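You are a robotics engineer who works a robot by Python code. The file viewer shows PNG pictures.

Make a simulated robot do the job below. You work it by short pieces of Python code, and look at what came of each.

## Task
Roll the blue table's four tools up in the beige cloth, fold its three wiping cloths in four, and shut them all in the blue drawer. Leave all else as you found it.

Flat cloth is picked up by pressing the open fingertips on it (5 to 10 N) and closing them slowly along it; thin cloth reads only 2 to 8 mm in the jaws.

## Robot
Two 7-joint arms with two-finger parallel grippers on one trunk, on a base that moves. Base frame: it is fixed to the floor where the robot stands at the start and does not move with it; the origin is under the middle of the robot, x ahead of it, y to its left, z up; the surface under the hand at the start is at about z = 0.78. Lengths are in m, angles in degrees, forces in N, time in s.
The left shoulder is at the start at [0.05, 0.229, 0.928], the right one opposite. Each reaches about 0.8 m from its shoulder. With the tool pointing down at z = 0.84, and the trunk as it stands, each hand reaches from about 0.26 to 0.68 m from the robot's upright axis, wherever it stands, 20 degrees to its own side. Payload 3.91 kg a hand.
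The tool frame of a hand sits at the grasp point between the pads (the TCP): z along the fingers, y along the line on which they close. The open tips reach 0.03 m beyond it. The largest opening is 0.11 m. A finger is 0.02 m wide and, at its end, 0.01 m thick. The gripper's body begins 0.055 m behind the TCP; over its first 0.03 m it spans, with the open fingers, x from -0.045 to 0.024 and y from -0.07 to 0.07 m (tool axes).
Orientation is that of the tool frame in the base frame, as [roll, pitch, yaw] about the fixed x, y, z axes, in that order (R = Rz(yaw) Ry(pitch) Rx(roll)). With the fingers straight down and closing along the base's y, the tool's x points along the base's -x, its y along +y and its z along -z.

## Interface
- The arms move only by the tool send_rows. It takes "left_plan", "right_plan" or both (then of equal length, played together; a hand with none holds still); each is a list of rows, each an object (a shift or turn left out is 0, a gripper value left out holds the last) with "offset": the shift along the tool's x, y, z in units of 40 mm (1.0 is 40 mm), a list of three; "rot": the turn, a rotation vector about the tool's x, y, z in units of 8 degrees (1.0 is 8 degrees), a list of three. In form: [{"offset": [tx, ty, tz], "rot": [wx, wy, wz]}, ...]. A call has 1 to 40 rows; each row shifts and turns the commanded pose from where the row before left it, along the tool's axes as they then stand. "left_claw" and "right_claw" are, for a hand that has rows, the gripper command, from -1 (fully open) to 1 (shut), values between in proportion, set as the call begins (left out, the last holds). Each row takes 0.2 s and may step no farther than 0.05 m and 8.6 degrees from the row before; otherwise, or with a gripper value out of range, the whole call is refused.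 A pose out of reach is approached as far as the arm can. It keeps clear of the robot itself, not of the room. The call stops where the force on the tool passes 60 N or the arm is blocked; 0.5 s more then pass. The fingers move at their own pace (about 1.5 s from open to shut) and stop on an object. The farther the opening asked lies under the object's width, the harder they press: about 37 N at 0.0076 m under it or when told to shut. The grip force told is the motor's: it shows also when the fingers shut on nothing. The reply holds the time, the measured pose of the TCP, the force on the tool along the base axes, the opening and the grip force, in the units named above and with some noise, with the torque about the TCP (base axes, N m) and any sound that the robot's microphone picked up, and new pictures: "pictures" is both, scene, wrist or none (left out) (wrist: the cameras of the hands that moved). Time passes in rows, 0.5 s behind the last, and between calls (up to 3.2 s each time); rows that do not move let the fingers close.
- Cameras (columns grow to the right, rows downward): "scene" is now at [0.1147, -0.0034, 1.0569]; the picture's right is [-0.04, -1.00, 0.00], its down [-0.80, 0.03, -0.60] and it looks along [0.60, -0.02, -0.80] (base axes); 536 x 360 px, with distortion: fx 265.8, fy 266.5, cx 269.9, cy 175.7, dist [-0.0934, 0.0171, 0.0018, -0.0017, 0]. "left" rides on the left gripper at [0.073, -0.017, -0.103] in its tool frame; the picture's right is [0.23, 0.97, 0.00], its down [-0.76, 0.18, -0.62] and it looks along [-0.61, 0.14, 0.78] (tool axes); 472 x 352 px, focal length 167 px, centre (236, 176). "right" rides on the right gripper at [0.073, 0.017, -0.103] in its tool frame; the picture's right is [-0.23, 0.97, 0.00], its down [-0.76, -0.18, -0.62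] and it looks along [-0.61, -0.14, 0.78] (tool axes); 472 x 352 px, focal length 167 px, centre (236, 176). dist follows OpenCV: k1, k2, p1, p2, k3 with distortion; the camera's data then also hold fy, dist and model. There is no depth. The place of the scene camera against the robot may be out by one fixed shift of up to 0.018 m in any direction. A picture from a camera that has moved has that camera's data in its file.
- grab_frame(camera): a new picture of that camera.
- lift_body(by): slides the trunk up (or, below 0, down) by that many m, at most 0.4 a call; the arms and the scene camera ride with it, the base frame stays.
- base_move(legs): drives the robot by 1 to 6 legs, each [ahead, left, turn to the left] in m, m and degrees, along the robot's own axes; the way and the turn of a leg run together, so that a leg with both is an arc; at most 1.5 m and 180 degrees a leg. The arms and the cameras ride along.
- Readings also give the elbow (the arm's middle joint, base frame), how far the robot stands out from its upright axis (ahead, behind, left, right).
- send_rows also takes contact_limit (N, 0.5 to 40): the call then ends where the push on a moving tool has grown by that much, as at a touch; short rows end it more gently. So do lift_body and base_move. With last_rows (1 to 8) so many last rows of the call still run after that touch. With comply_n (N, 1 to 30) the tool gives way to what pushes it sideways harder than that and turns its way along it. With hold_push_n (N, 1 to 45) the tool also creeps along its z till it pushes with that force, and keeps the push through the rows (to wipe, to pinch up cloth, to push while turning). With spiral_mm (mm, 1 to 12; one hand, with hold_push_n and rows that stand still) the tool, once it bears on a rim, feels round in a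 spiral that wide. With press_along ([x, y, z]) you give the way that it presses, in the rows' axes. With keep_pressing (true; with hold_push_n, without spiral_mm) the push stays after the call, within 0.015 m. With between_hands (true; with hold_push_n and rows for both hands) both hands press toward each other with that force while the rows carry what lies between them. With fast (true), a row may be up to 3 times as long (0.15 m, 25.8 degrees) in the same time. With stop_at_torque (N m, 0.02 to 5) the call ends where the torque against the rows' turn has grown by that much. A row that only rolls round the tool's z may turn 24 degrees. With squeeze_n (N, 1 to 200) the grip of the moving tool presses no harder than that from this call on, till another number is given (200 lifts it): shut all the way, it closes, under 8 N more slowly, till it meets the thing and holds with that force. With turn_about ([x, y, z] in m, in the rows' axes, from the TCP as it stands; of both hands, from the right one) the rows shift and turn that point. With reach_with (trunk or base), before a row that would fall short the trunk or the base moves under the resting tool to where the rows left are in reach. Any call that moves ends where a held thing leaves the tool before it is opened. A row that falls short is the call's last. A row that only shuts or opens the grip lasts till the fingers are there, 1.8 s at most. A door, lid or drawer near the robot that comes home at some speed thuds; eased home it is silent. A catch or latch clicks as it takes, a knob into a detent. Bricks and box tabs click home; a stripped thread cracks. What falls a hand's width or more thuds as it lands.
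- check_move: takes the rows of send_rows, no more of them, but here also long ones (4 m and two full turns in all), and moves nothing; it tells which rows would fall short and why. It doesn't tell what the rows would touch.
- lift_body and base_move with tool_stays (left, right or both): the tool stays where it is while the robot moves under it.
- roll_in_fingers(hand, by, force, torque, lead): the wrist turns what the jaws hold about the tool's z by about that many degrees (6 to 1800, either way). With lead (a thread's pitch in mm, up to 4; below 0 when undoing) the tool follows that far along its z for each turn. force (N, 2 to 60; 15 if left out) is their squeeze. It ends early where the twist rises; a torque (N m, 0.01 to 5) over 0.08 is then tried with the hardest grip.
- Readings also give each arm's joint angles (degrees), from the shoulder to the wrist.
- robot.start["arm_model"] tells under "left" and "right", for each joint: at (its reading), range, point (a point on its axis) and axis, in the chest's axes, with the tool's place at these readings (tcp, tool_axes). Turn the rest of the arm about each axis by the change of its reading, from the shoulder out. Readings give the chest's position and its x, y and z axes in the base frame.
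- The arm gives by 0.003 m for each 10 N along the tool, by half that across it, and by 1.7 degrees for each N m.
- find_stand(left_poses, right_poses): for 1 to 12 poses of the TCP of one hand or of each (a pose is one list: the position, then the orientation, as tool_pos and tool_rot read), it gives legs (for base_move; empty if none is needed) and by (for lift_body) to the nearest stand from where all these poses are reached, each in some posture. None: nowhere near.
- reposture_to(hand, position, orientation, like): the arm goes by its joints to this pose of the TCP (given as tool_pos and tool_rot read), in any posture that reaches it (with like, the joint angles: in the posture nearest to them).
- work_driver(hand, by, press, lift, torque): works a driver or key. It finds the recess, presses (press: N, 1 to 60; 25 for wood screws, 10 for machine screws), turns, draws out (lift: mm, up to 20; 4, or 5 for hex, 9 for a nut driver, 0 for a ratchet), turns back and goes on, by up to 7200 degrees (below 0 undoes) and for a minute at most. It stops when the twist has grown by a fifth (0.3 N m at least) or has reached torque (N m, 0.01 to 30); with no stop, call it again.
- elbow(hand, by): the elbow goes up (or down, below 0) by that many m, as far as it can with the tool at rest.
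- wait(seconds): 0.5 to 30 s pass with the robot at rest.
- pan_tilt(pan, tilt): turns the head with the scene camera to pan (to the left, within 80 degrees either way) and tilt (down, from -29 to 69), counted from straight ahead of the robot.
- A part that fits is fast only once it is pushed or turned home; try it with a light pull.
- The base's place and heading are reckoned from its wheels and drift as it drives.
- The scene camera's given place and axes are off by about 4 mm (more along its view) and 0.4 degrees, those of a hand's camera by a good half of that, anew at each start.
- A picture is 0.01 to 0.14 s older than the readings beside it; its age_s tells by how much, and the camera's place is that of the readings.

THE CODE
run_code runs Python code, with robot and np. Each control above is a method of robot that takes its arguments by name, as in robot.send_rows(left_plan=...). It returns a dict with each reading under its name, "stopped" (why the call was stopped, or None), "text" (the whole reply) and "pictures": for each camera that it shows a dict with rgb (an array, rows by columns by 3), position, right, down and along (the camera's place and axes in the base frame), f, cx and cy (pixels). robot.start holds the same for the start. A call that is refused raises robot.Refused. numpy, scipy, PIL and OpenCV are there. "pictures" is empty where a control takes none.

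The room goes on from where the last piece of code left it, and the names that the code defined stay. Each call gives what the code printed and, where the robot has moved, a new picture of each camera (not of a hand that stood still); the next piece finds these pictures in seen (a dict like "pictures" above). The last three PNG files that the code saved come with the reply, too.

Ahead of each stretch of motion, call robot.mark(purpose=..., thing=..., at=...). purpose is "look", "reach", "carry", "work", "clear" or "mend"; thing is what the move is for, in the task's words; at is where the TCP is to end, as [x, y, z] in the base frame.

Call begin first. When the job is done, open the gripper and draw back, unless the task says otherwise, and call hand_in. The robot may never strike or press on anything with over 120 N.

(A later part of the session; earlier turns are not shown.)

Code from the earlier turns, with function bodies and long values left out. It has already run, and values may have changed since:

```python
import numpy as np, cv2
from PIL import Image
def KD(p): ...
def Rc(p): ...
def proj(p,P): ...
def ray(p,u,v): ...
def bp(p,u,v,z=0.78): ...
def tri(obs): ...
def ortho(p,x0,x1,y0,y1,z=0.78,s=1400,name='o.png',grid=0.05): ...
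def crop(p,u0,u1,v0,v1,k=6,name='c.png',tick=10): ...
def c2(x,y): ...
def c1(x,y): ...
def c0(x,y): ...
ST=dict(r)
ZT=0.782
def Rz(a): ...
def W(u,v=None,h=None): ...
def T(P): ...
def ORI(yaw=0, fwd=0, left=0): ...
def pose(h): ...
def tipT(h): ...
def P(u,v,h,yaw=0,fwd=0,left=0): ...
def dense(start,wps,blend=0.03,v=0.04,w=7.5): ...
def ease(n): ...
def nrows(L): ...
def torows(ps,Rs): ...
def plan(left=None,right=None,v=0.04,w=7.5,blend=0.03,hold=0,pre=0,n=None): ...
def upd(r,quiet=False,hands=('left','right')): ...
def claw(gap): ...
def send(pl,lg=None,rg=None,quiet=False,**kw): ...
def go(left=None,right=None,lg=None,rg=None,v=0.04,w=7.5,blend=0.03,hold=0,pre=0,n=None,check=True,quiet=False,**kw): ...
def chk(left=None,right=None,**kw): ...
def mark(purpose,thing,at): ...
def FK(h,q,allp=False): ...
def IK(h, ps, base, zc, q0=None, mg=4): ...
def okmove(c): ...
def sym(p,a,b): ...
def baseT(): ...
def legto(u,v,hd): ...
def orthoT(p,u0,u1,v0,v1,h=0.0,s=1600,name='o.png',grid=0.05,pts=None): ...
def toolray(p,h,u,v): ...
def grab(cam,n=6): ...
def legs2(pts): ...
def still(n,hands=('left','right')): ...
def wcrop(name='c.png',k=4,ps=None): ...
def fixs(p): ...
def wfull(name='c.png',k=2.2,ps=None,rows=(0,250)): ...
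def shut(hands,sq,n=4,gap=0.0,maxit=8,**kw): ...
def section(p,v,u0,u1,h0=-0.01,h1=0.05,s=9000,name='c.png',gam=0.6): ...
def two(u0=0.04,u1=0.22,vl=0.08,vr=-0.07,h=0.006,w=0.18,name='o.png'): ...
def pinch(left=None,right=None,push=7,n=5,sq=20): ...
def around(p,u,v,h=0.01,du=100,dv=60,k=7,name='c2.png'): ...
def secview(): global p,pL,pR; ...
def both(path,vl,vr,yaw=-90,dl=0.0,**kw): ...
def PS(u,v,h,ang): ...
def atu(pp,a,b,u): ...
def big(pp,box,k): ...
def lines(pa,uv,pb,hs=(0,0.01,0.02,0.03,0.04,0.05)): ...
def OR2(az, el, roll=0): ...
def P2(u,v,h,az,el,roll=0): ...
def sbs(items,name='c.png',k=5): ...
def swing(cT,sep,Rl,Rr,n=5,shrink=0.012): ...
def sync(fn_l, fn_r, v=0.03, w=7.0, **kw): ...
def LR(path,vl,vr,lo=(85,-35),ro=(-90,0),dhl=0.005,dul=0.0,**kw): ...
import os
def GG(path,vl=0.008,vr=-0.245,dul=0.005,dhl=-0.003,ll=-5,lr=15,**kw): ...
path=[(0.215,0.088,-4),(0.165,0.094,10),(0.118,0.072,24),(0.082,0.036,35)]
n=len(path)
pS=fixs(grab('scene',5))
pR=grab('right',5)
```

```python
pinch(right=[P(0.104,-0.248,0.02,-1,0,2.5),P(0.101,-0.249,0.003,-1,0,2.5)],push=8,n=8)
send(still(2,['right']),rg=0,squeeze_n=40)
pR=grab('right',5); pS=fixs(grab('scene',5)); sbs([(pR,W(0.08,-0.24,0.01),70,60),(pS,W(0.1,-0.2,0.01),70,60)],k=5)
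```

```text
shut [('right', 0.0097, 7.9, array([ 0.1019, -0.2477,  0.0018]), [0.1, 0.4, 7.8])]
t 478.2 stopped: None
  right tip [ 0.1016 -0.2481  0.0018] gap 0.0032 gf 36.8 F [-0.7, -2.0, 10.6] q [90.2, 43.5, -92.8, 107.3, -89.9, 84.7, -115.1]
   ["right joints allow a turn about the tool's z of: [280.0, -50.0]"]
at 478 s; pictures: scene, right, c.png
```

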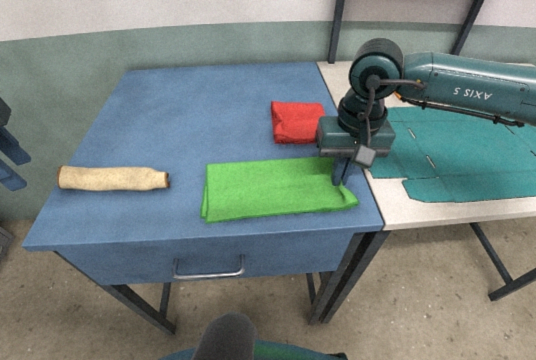

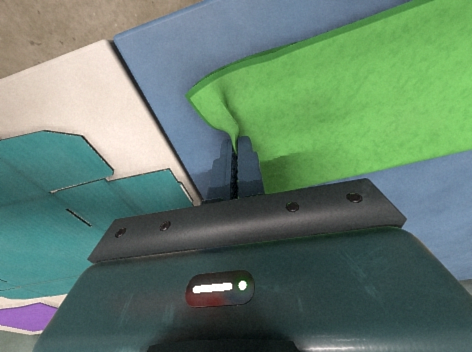

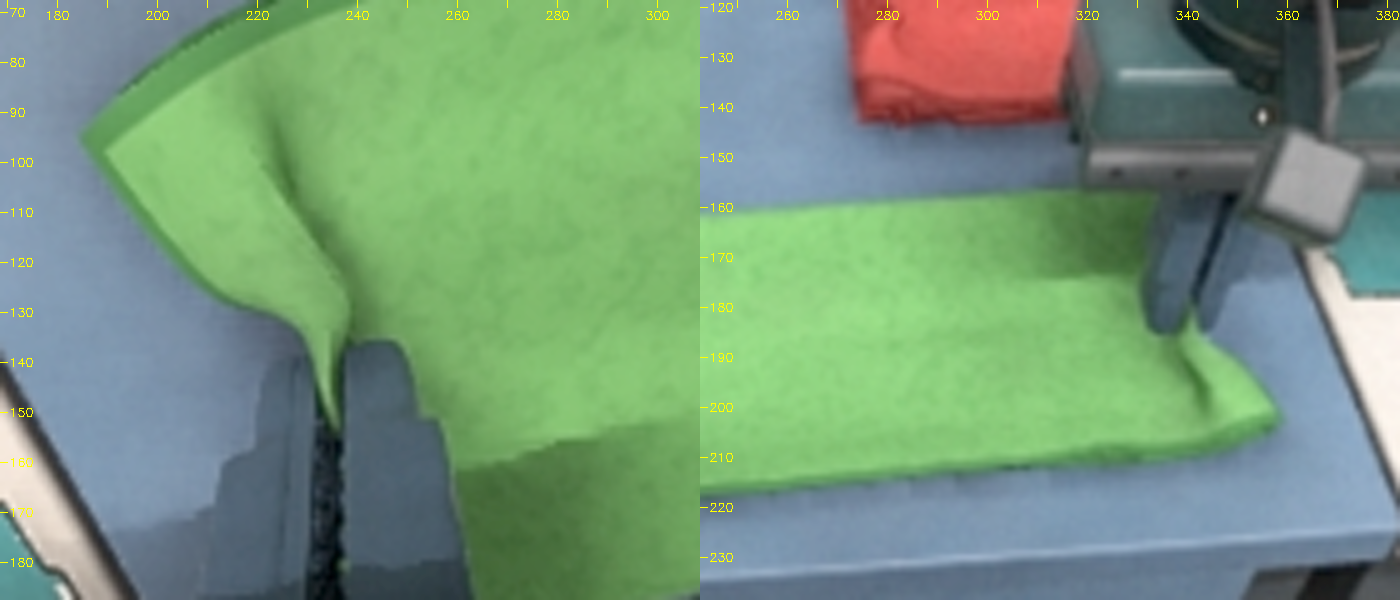

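```python
mark("work","green wiping cloth",P(0.097,-0.044,0.013,-1,0,-15))
go(right=[P(0.1015,-0.243,0.022,-1,0,0),P(0.101,-0.222,0.058,-1,0,-6)],v=0.018,blend=0.008,quiet=True)
pR=grab('right',4); pS=fixs(grab('scene',4)); sbs([(pR,W(0.07,-0.22,0.02),70,60),(pS,W(0.1,-0.18,0.02),70,60)],k=5)
print(ST['right_finger_gap'],T(bp(pS,201.5,218,ZT+0.002)))
```

```text
0.0032 [ 0.0372 -0.0026  0.002 ]
at 480 s; pictures: scene, right, c.png
```

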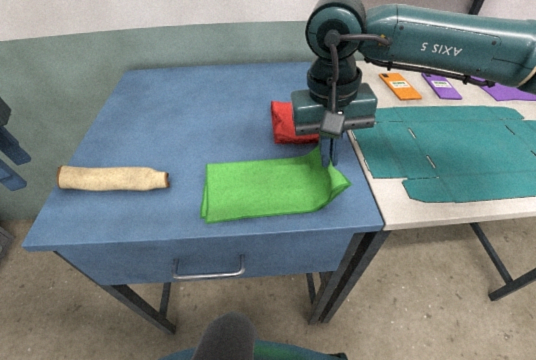

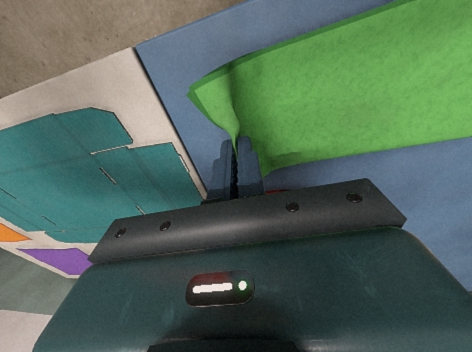

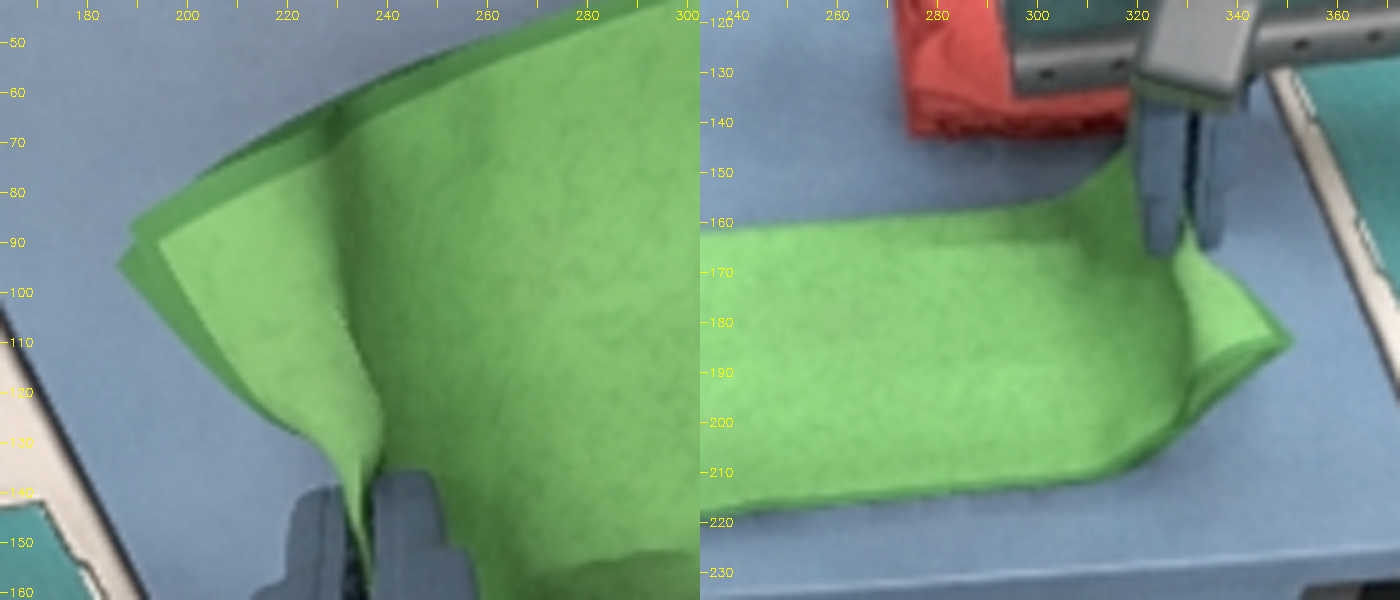

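```python
go(right=[P(0.101,-0.19,0.087,-1,0,-12),P(0.10,-0.141,0.10,-1,0,-18),P(0.099,-0.09,0.084,-1,0,-24),P(0.098,-0.056,0.046,-1,0,-28),P(0.097,-0.043,0.013,-1,0,-18)],v=0.02,blend=0.015,quiet=True)
pS0=fixs(grab('scene',4))
send(still(2,['right']),rg=0.022,squeeze_n=200)
pR=grab('right',4); pS=fixs(grab('scene',4)); sbs([(pR,W(0.08,-0.04,0.01),80,70),(pS,W(0.1,-0.07,0.01),60,70)],k=5)
orthoT(pS,0.0,0.2,-0.18,0.04,h=0.004,s=4000,grid=0.02);
```

```text
t 483.7 stopped: None
  right tip [ 0.0972 -0.0436  0.0124] gap 0.0223 gf 0.0 F [-0.6, 0.0, 0.3] q [100.8, -8.4, -106.5, 71.8, -77.9, 94.3, -102.0]
   ["right joints allow a turn about the tool's z of: [280.0, -70.0]"]
at 484 s; pictures: scene, right, c.png, o.png
```

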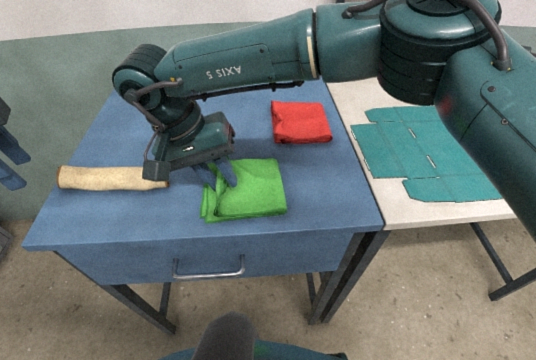

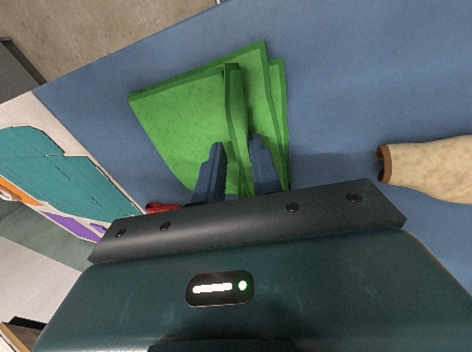

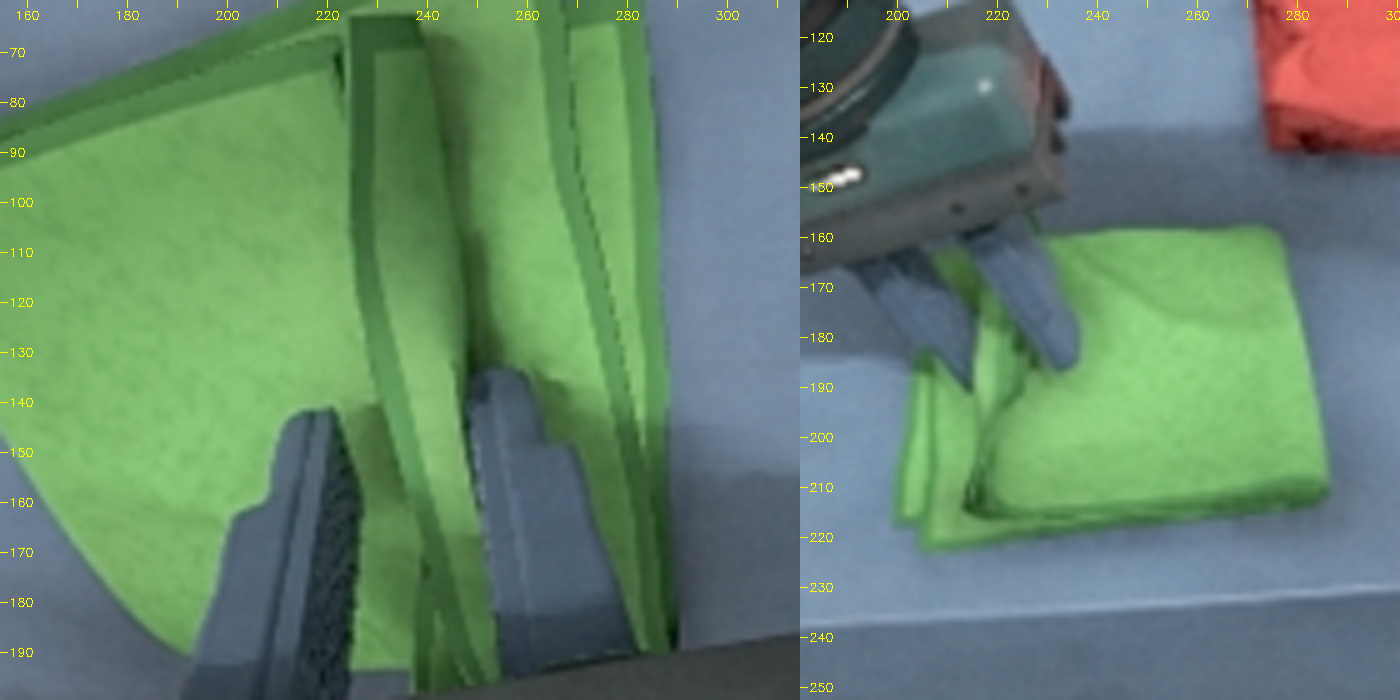

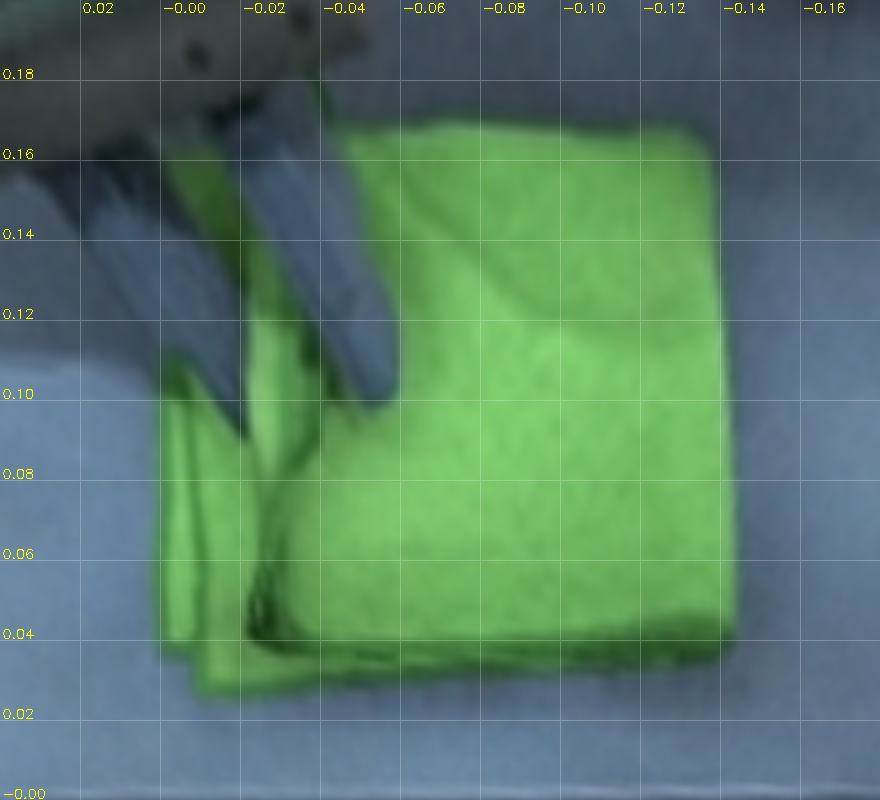

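```python
mark('work','green wiping cloth',P(0.095,0.012,0.008,-1,0,6))
r=go(right=[P(0.096,-0.03,0.0125,-1,0,-5),P(0.095,-0.01,0.0105,-1,0,3),P(0.095,0.010,0.0075,-1,0,6),P(0.095,0.016,0.009,-1,0,6),P(0.10,0.012,0.05,-1,0,4)],v=0.012,blend=0.005)
pR=grab('right',4); pS=fixs(grab('scene',5)); sbs([(pR,W(0.08,-0.05,0.01),90,80),(pS,W(0.1,-0.07,0.01),70,80)],k=5)
```

```text
t 486.4 stopped: None
  right tip [0.0993 0.0123 0.0507] gap 0.0223 gf 0.0 F [-1.1, 0.3, 0.4] q [100.9, -1.7, -97.2, 77.1, -76.8, 81.3, -101.5]
   ["right joints allow a turn about the tool's z of: [300.0, -70.0]"]
at 486 s; pictures: scene, right, c.png
```

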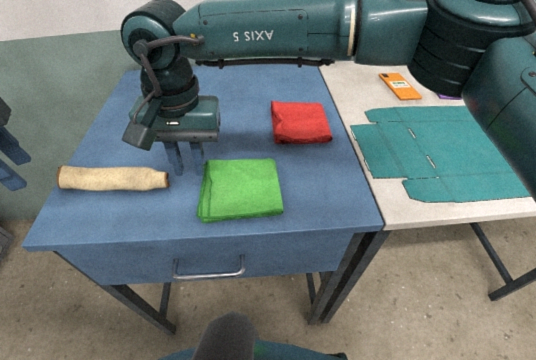

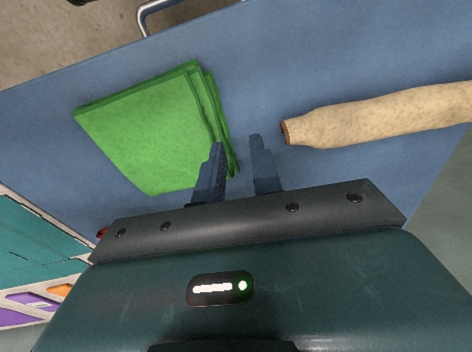

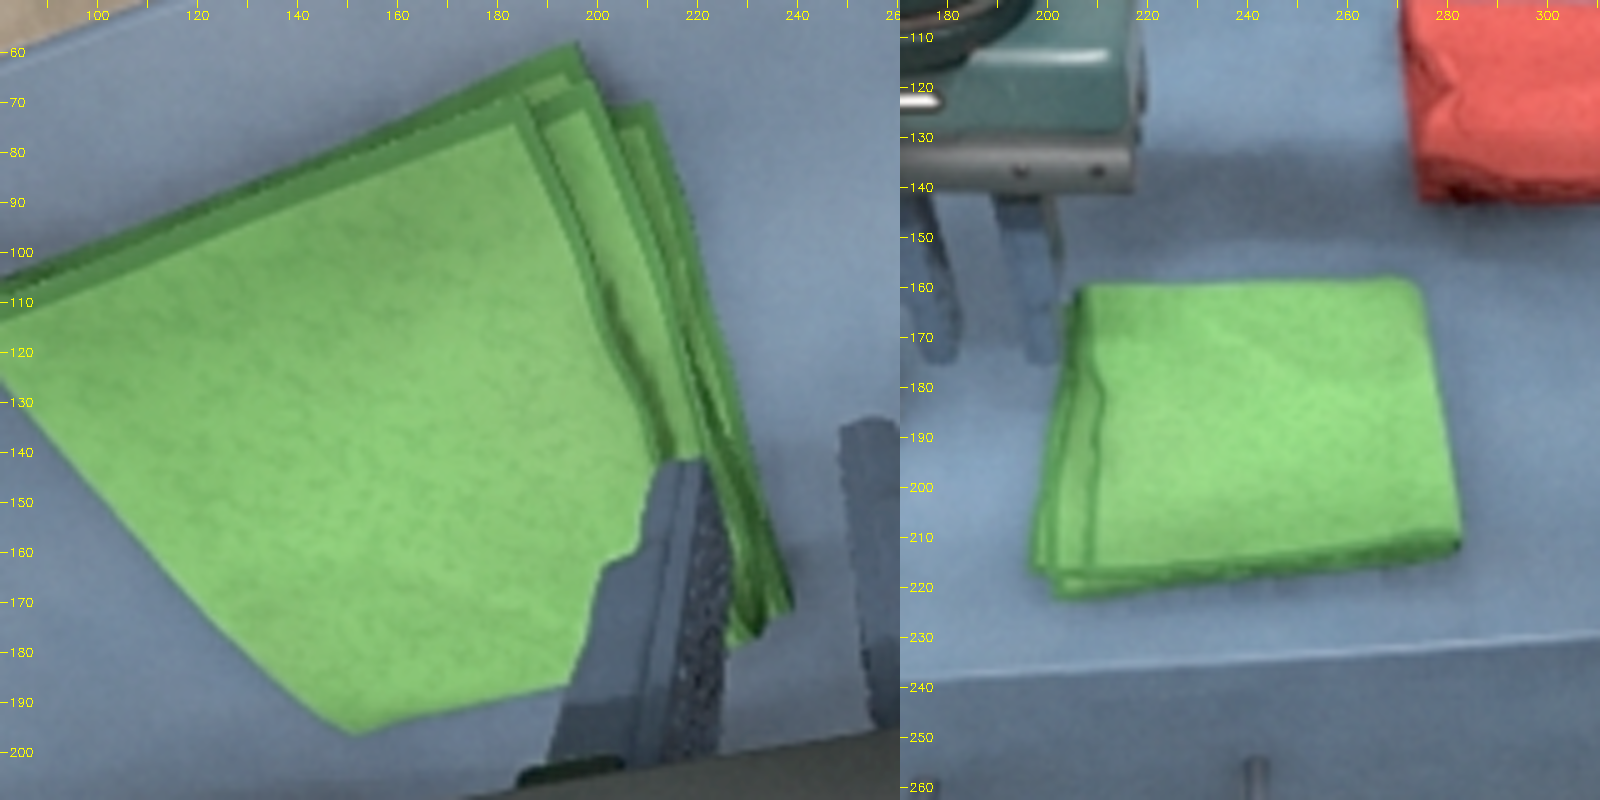

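```python
mark('look','third wiping cloth',pose('right'))
views=[]
for pan,tilt in [(60,45),(80,10),(-10,5),(-75,30)]:
    r=upd(robot.pan_tilt(pan=pan,tilt=tilt),True); views.append(fixs(grab('scene',5)))
ims=[cv2.resize(v['rgb'],None,fx=1.9,fy=1.9,interpolation=cv2.INTER_CUBIC) for v in views]
Image.fromarray(np.vstack([np.hstack(ims[:2]),np.hstack(ims[2:])])).save('c.png')
```

```text
at 493 s; pictures: scene
```

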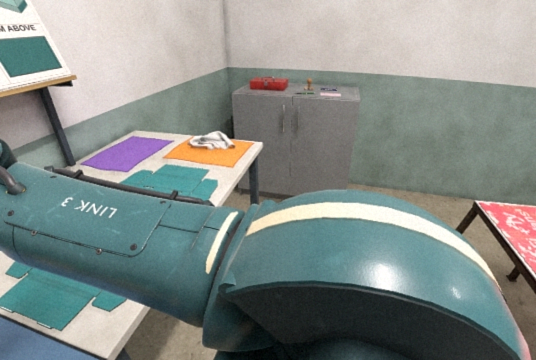

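View c.png

```text
The path c.png is not an absolute path, it should start with `/`. Maybe you meant /c.png?
```

```python
ims=[cv2.resize(v['rgb'],None,fx=1.6,fy=1.6,interpolation=cv2.INTER_CUBIC) for v in views]
Image.fromarray(np.hstack(ims[:2])).save('c.png'); Image.fromarray(np.hstack(ims[2:])).save('c2.png')
crop(views[3],60,380,60,220,5,'c3.png')
```

```text
at 493 s; pictures: c.png, c2.png, c3.png
```

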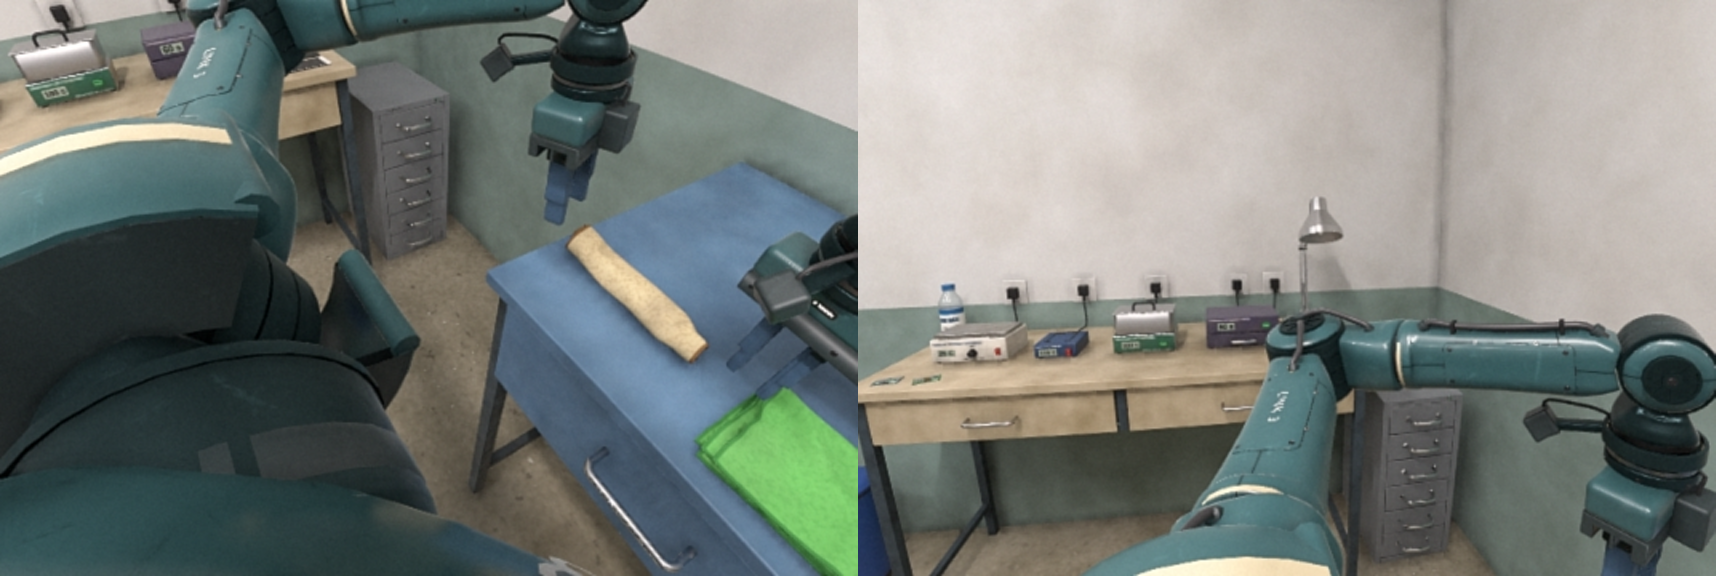

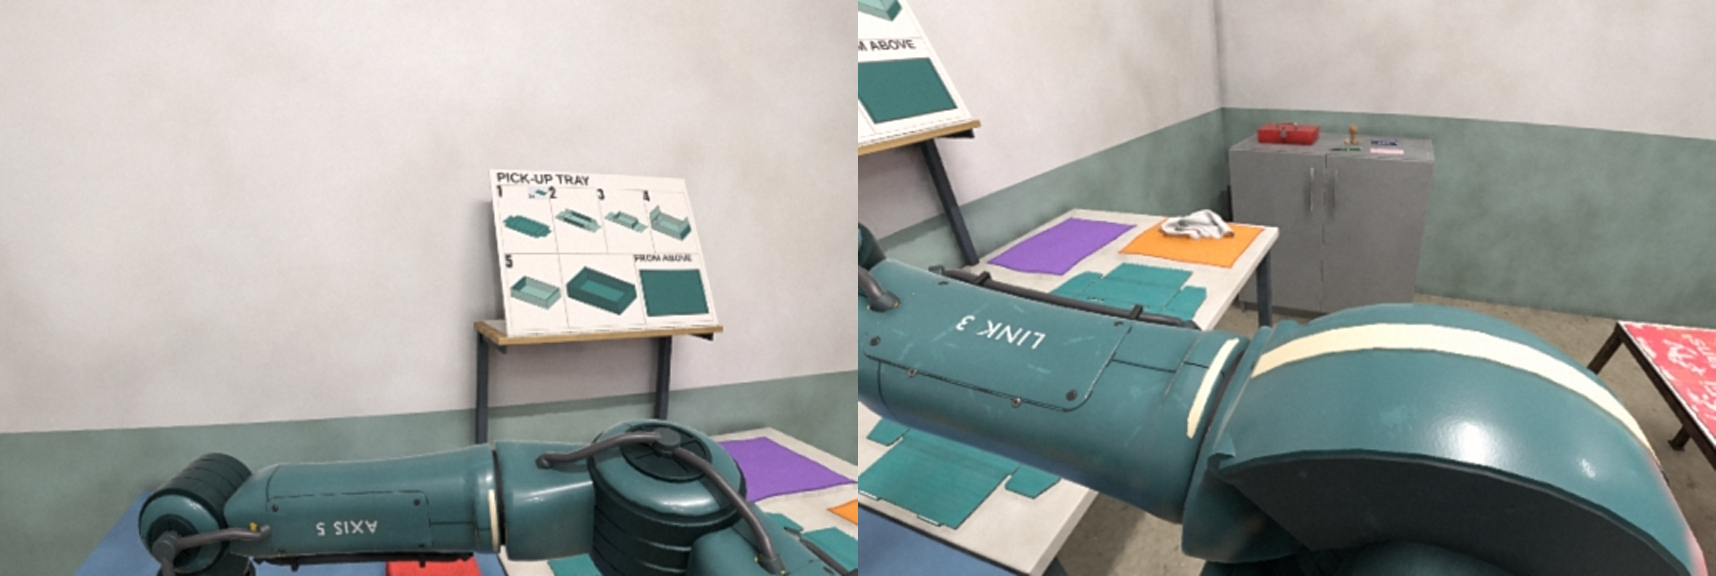

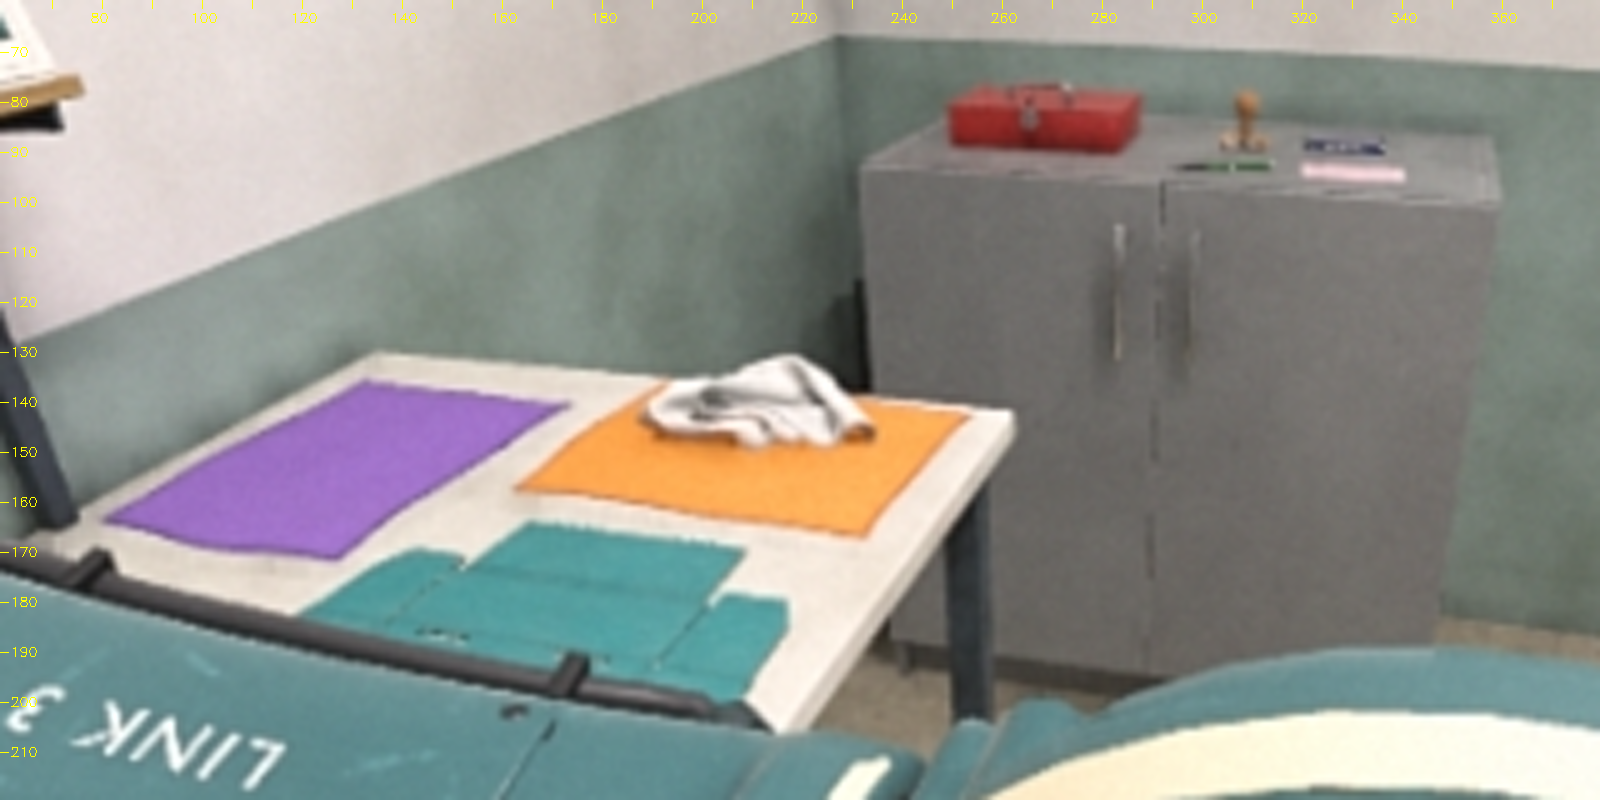

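```python
v3=views[3]
for nm,a,h in [('white L',(188,143),0.005),('white R',(234,147),0.003),('white near',(210,149),0.003),('or1',(162.5,157.5),0),('or2',(232,167),0),('or3',(254,142.5),0),('tbl corner',(262,142),0),('tbl far',(135,130),0),('pu',(80,164),0),('pu',(127,171),0),('pu',(174,141),0)]:
    print(nm,T(bp(v3,*a,ZT+h)))
fs=sorted(os.listdir('pics')); print(len(fs),fs[:30])
```

```text
white L [ 0.2745 -1.0229  0.005 ]
white R [ 0.0893 -1.0356  0.003 ]
white near [ 0.1683 -0.9967  0.003 ]
or1 [ 0.3028 -0.8958  0.    ]
or2 [ 0.0393 -0.8922  0.    ]
or3 [ 0.0329 -1.1018  0.    ]
tbl corner [ 0.0043 -1.1146  0.    ]
tbl far [ 0.5966 -1.1094  0.    ]
pu [ 0.5616 -0.7799  0.    ]
pu [ 0.3585 -0.781   0.    ]
pu [ 0.3474 -1.0379  0.    ]
2966 ['000_left.json', '000_left.png', '000_right.json', '000_right.png', '000_scene.json', '000_scene.png', '001_left.json', '001_left.png', '001_right.json', '001_right.png', '001_scene.json', '001_scene.png', '002_scene.json', '002_scene.png', '003_left.json', '003_left.png', '003_right.json', '003_right.png', '003_scene.json', '003_scene.png', '004_scene.json', '004_scene.png', '005_scene.json', '005_scene.png', '006_scene.json', '006_scene.png', '007_scene.json', '007_scene.png', '008_scene.json', '008_scene.png']
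at 493 s; pictures: none, as the robot has not moved
```

```python
import json
sc=[f for f in fs if f.endswith('_scene.png')]
print(sc[:14])
ims=[np.array(Image.open('pics/'+f).convert('RGB')) for f in (sc[2],sc[9])]
Image.fromarray(np.hstack([cv2.resize(i,None,fx=1.6,fy=1.6,interpolation=cv2.INTER_CUBIC) for i in ims])).save('c.png')
print(open('pics/'+sc[9].replace('.png','.json')).read()[:400])
```

```text
['000_scene.png', '001_scene.png', '002_scene.png', '003_scene.png', '004_scene.png', '005_scene.png', '006_scene.png', '007_scene.png', '008_scene.png', '009_scene.png', '010_scene.png', '011_scene.png', '012_scene.png', '013_scene.png']
{"position": [0.1364, 0.0001, 1.0963], "right": [0.001, -1.0, 0.0], "down": [-0.5005, -0.0005, -0.8658], "along": [0.8658, 0.0009, -0.5005], "f": 265.8, "cx": 269.9, "cy": 175.7, "fy": 266.5, "dist": [-0.0934, 0.0171, 0.0018, -0.0017, 0], "model": "radial", "age_s": 0.102}
at 493 s; pictures: c.png
```

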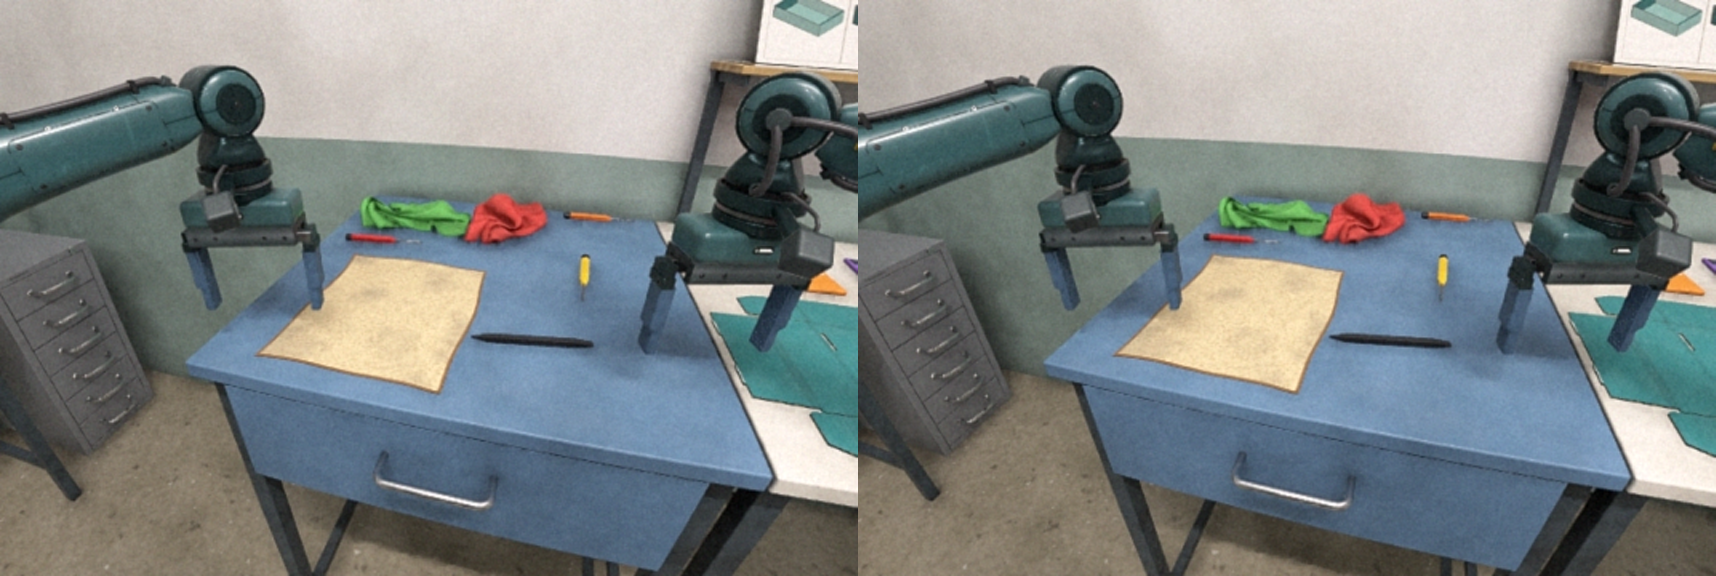

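```python
r=upd(robot.pan_tilt(pan=-4,tilt=48),True)
mark('reach','folded green cloth',P(0.103,-0.072,0.004,0))
go(right=[P(0.102,-0.05,0.04,0),P(0.103,-0.072,0.024,0),P(0.103,-0.072,0.005,0)],rg=0.06,v=0.022,blend=0.012,quiet=True)
mark('carry','folded green cloth',P(0.29,-0.04,0.004,0))
h0=tipT('right')[2]
go(right=[P(0.292,-0.04,h0,0)],v=0.022,pre=3,hold_push_n=2.5)
mark('clear','folded green cloth',P(0.2,-0.12,0.14,0))
go(right=[P(0.29,-0.04,0.04,0),P(0.20,-0.14,0.15,-10)],v=0.04,quiet=True)
pS=fixs(grab('scene',5)); orthoT(pS,-0.02,0.45,-0.32,0.32,h=0.006,s=2000);
```

```text
Traceback (most recent call last):
  File "code137", line 6, in <module>
    go(right=[P(0.292,-0.04,h0,0)],v=0.022,pre=3,hold_push_n=2.5)
    ~~^^^^^^^^^^^^^^^^^^^^^^^^^^^^^^^^^^^^^^^^^^^^^^^^^^^^^^^^^^^
  File "code6", line 82, in go
    if not okmove(c): raise RuntimeError('check: '+c['text'])
                      ^^^^^^^^^^^^^^^^^^^^^^^^^^^^^^^^^^^^^^^
RuntimeError: check: right hand would fall short: row 12, 13, 14 (row 12: joint 2 at its end (1 is at the shoulder); short by 0.014 m and 0.0 degrees; no clear posture reaches the last pose from here; it does with the base 0.1 m ahead and 0.0 to the left; it does with the tool turned by [15.0, -26.0, 0.0] degrees about the base axes; with reach_with the robot looks for a place from which the rows are in reach)
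at 497 s; pictures: scene, right
```

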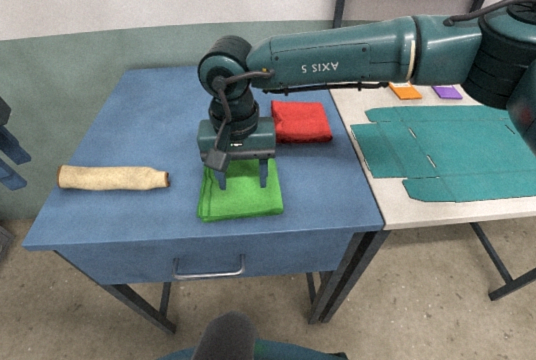

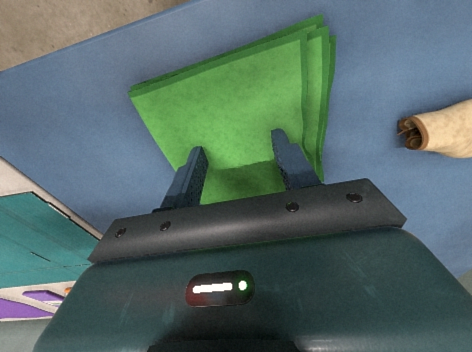

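```python
go(right=[P(0.18,-0.06,h0,0,3),P(0.29,-0.048,h0+0.0015,0,14)],v=0.022,pre=3,hold_push_n=2.5)
mark('clear','folded green cloth',P(0.2,-0.14,0.15,0))
go(right=[P(0.283,-0.048,0.04,0,14),P(0.16,-0.18,0.15,-10,5)],v=0.04,quiet=True)
pS=fixs(grab('scene',5)); orthoT(pS,-0.02,0.45,-0.32,0.32,h=0.006,s=2000);
```

```text
t 500.0 stopped: None
  right tip [ 0.29   -0.0468  0.0078] gap 0.0601 gf 0.1 F [-0.8, -0.2, 0.4] q [92.7, -10.5, -102.6, 35.5, -88.1, 75.2, -133.4]
   ["right joints allow a turn about the tool's z of: [300.0, -40.0]"]
at 502 s; pictures: scene, right, o.png
```

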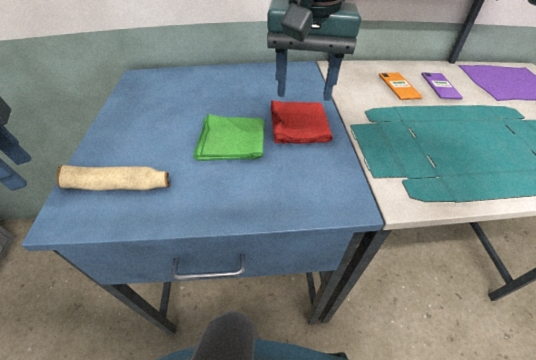

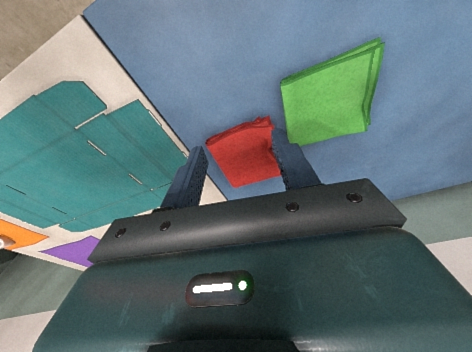

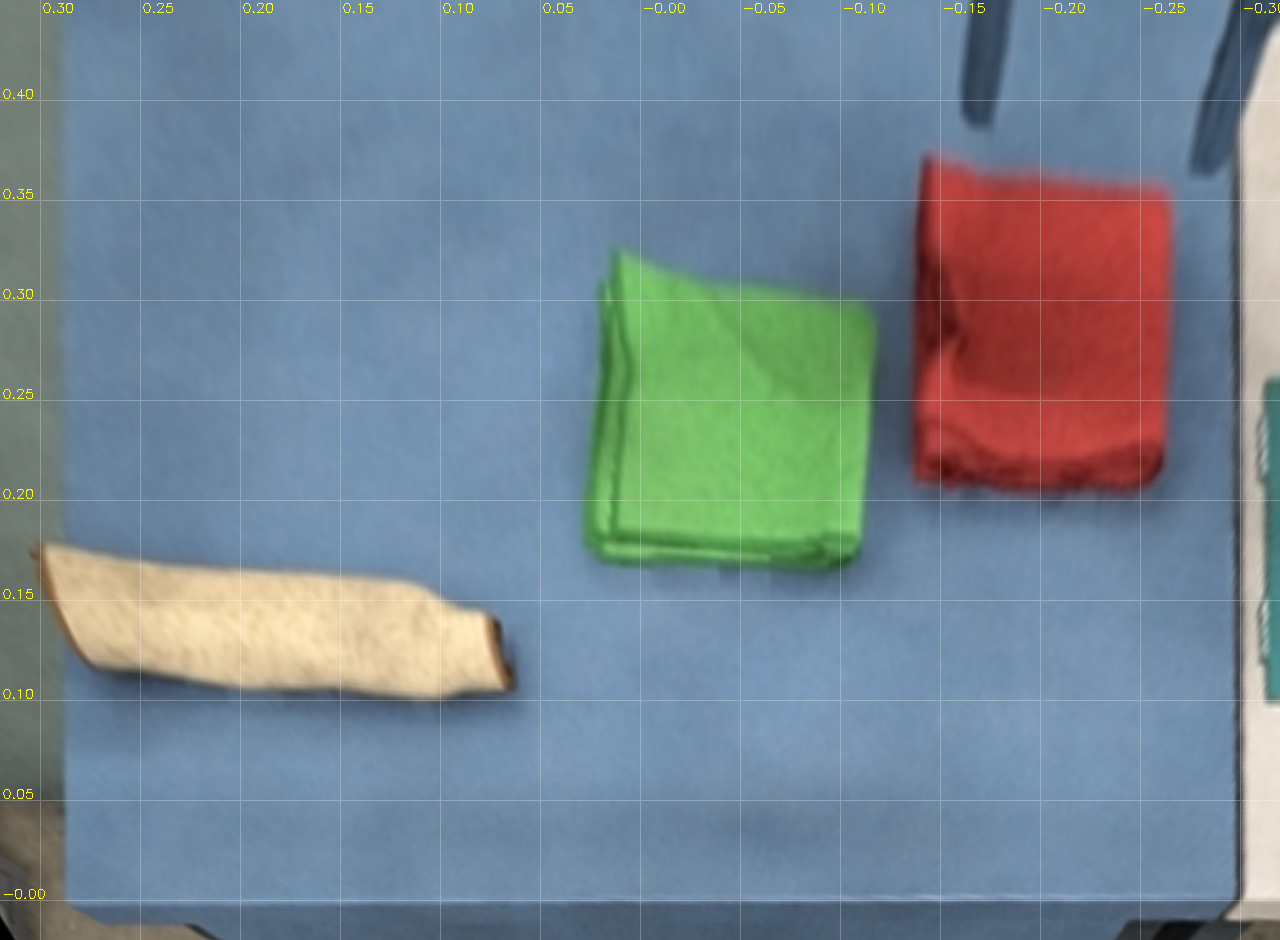

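```python
mark('mend','folded green cloth',P(0.262,-0.04,0.004,0,8))
go(right=[P(0.20,-0.06,0.05,0,8),P(0.207,-0.046,0.025,0,8),P(0.208,-0.045,0.005,0,8)],v=0.03,blend=0.012,quiet=True)
h0=tipT('right')[2]
go(right=[P(0.262,-0.04,h0-0.001,0,8)],v=0.014,pre=3,hold_push_n=3)
mark('clear','folded green cloth',P(0.05,-0.25,0.17,-20))
go(right=[P(0.255,-0.04,0.04,0,8),P(0.05,-0.25,0.17,-20,5)],left=[P(0.05,0.16,0.17,-60,5)],v=0.04,quiet=True)
pS=fixs(grab('scene',5)); orthoT(pS,-0.02,0.45,-0.32,0.32,h=0.006,s=1500);
print(ST['stands out'],ST['left_elbow'],ST['right_elbow'])
```

```text
t 506.1 stopped: None
  right tip [ 0.2621 -0.0396  0.0049] gap 0.0601 gf 0.0 F [-0.8, 0.1, 0.9] q [92.6, -10.4, -101.0, 37.2, -85.2, 79.8, -132.4]
   ["right joints allow a turn about the tool's z of: [300.0, -40.0]"]
[0.44, 0.3, 0.55, 0.5] [0.39, 0.4151, 1.103] [0.207, -0.4921, 1.124]
at 509 s; pictures: scene, right, left, o.png
```

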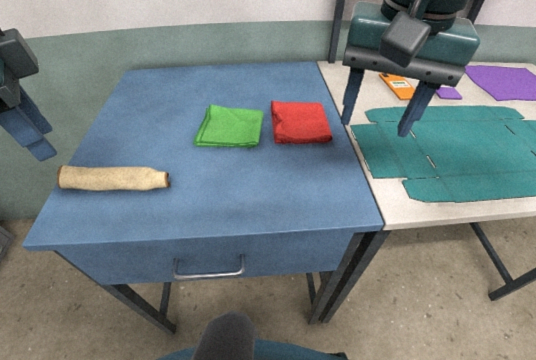

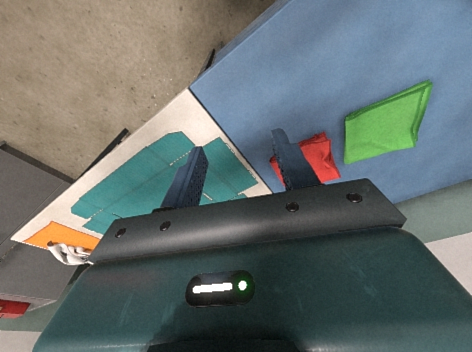

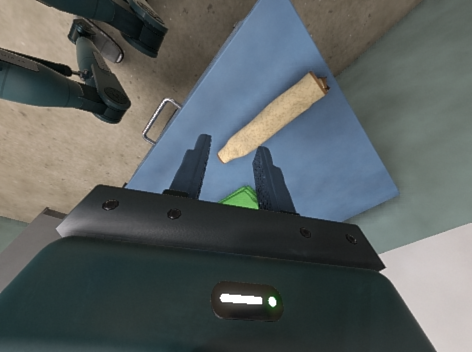

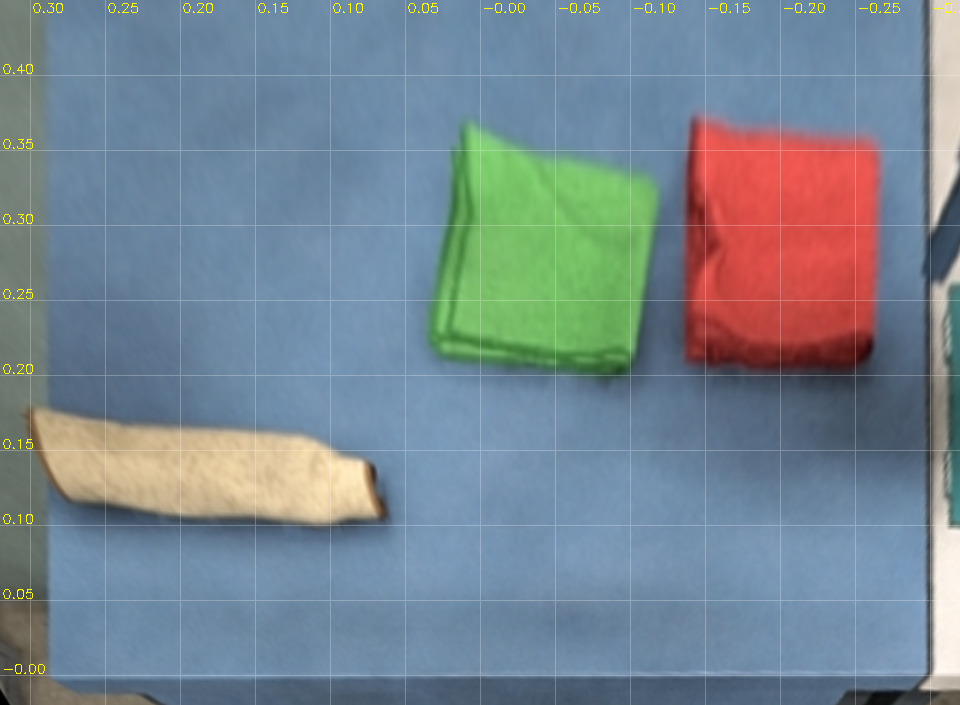

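```python
for nm,a in [('poster leg foot',(512,281)),('cab front right foot',(347,196)),('wall foot',(400,193))]:
    print(nm,T(bp(v3,*a,0.0)))
for z in (0.4,0.55,0.7): print(z,T(bp(v3,475,201,z)),T(bp(v3,535,207,z)),T(bp(v3,535,290,z)))
crop(v3,400,536,170,330,6,'c.png')
pL=grab('left',4); pR=grab('right',4)
```

```text
poster leg foot [-1.3586 -1.3987 -0.782 ]
cab front right foot [-0.418  -2.0259 -0.782 ]
wall foot [-0.8472 -2.1821 -0.782 ]
0.4 [-1.0528 -1.5353 -0.382 ] [-1.3756 -1.5593 -0.382 ] [-1.0608 -0.9664 -0.382 ]
0.55 [-0.904  -1.2793 -0.232 ] [-1.1652 -1.2988 -0.232 ] [-0.9104 -0.8191 -0.232 ]
0.7 [-0.7551 -1.0233 -0.082 ] [-0.9547 -1.0382 -0.082 ] [-0.7601 -0.6718 -0.082 ]
at 509 s; pictures: c.png
```

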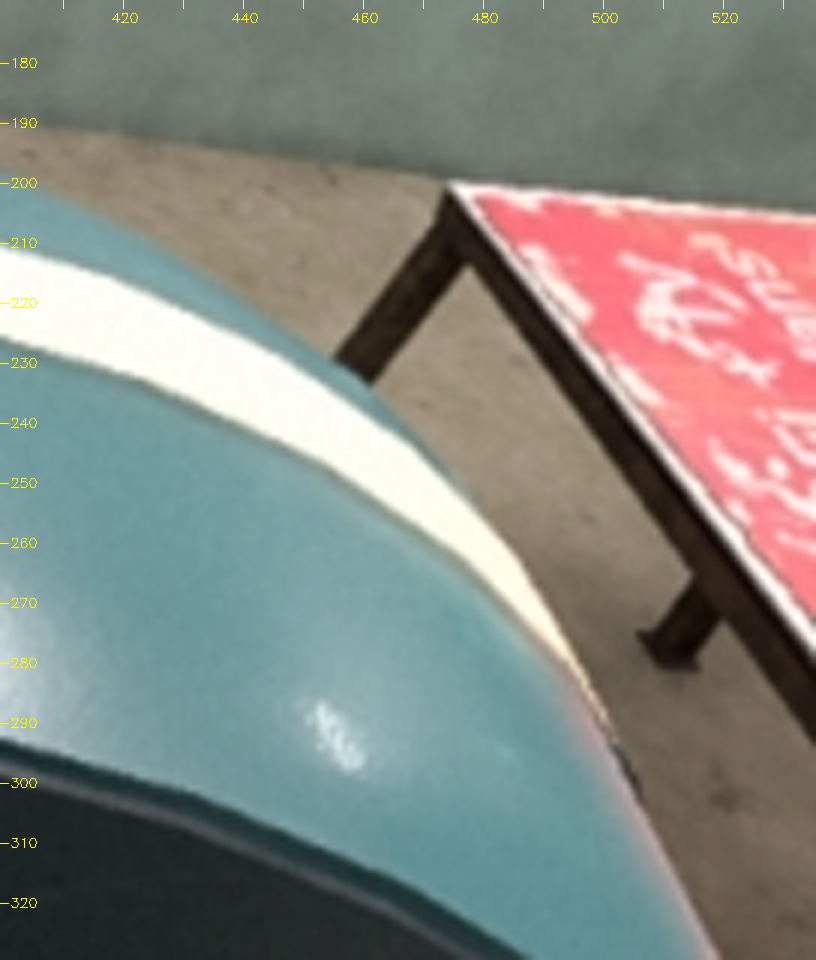

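```python
mark('reach','third wiping cloth (white)',W(0.12,-1.03,0.05))
r=upd(robot.base_move(legs=legs2([(-0.375,-0.90,0)])),False); print(baseT())
r=upd(robot.pan_tilt(pan=-14,tilt=42),True)
pS=fixs(grab('scene',8)); pR=grab('right',5); crop(pS,0,536,0,360,3,'s.png'); around(pS,0.18,-1.03,0.02,du=90,dv=60,k=8,name='c.png')
```

```text
t 516.4 stopped: None
  left tip [ 0.016  -0.6423  0.1699] gap 0.04 gf 0.1 F [0.6, -0.1, -0.3] q [120.5, 60.2, -95.8, 116.6, 108.8, -99.0, -2.6]
  right tip [ 0.0201 -1.0517  0.1696] gap 0.0601 gf 0.0 F [-0.4, -0.1, 0.3] q [117.3, 45.2, -92.0, 115.2, -69.7, 95.6, -89.4]
[-0.3694 -0.8951  0.1   ]
at 518 s; pictures: scene, right, left, s.png, c.png
```

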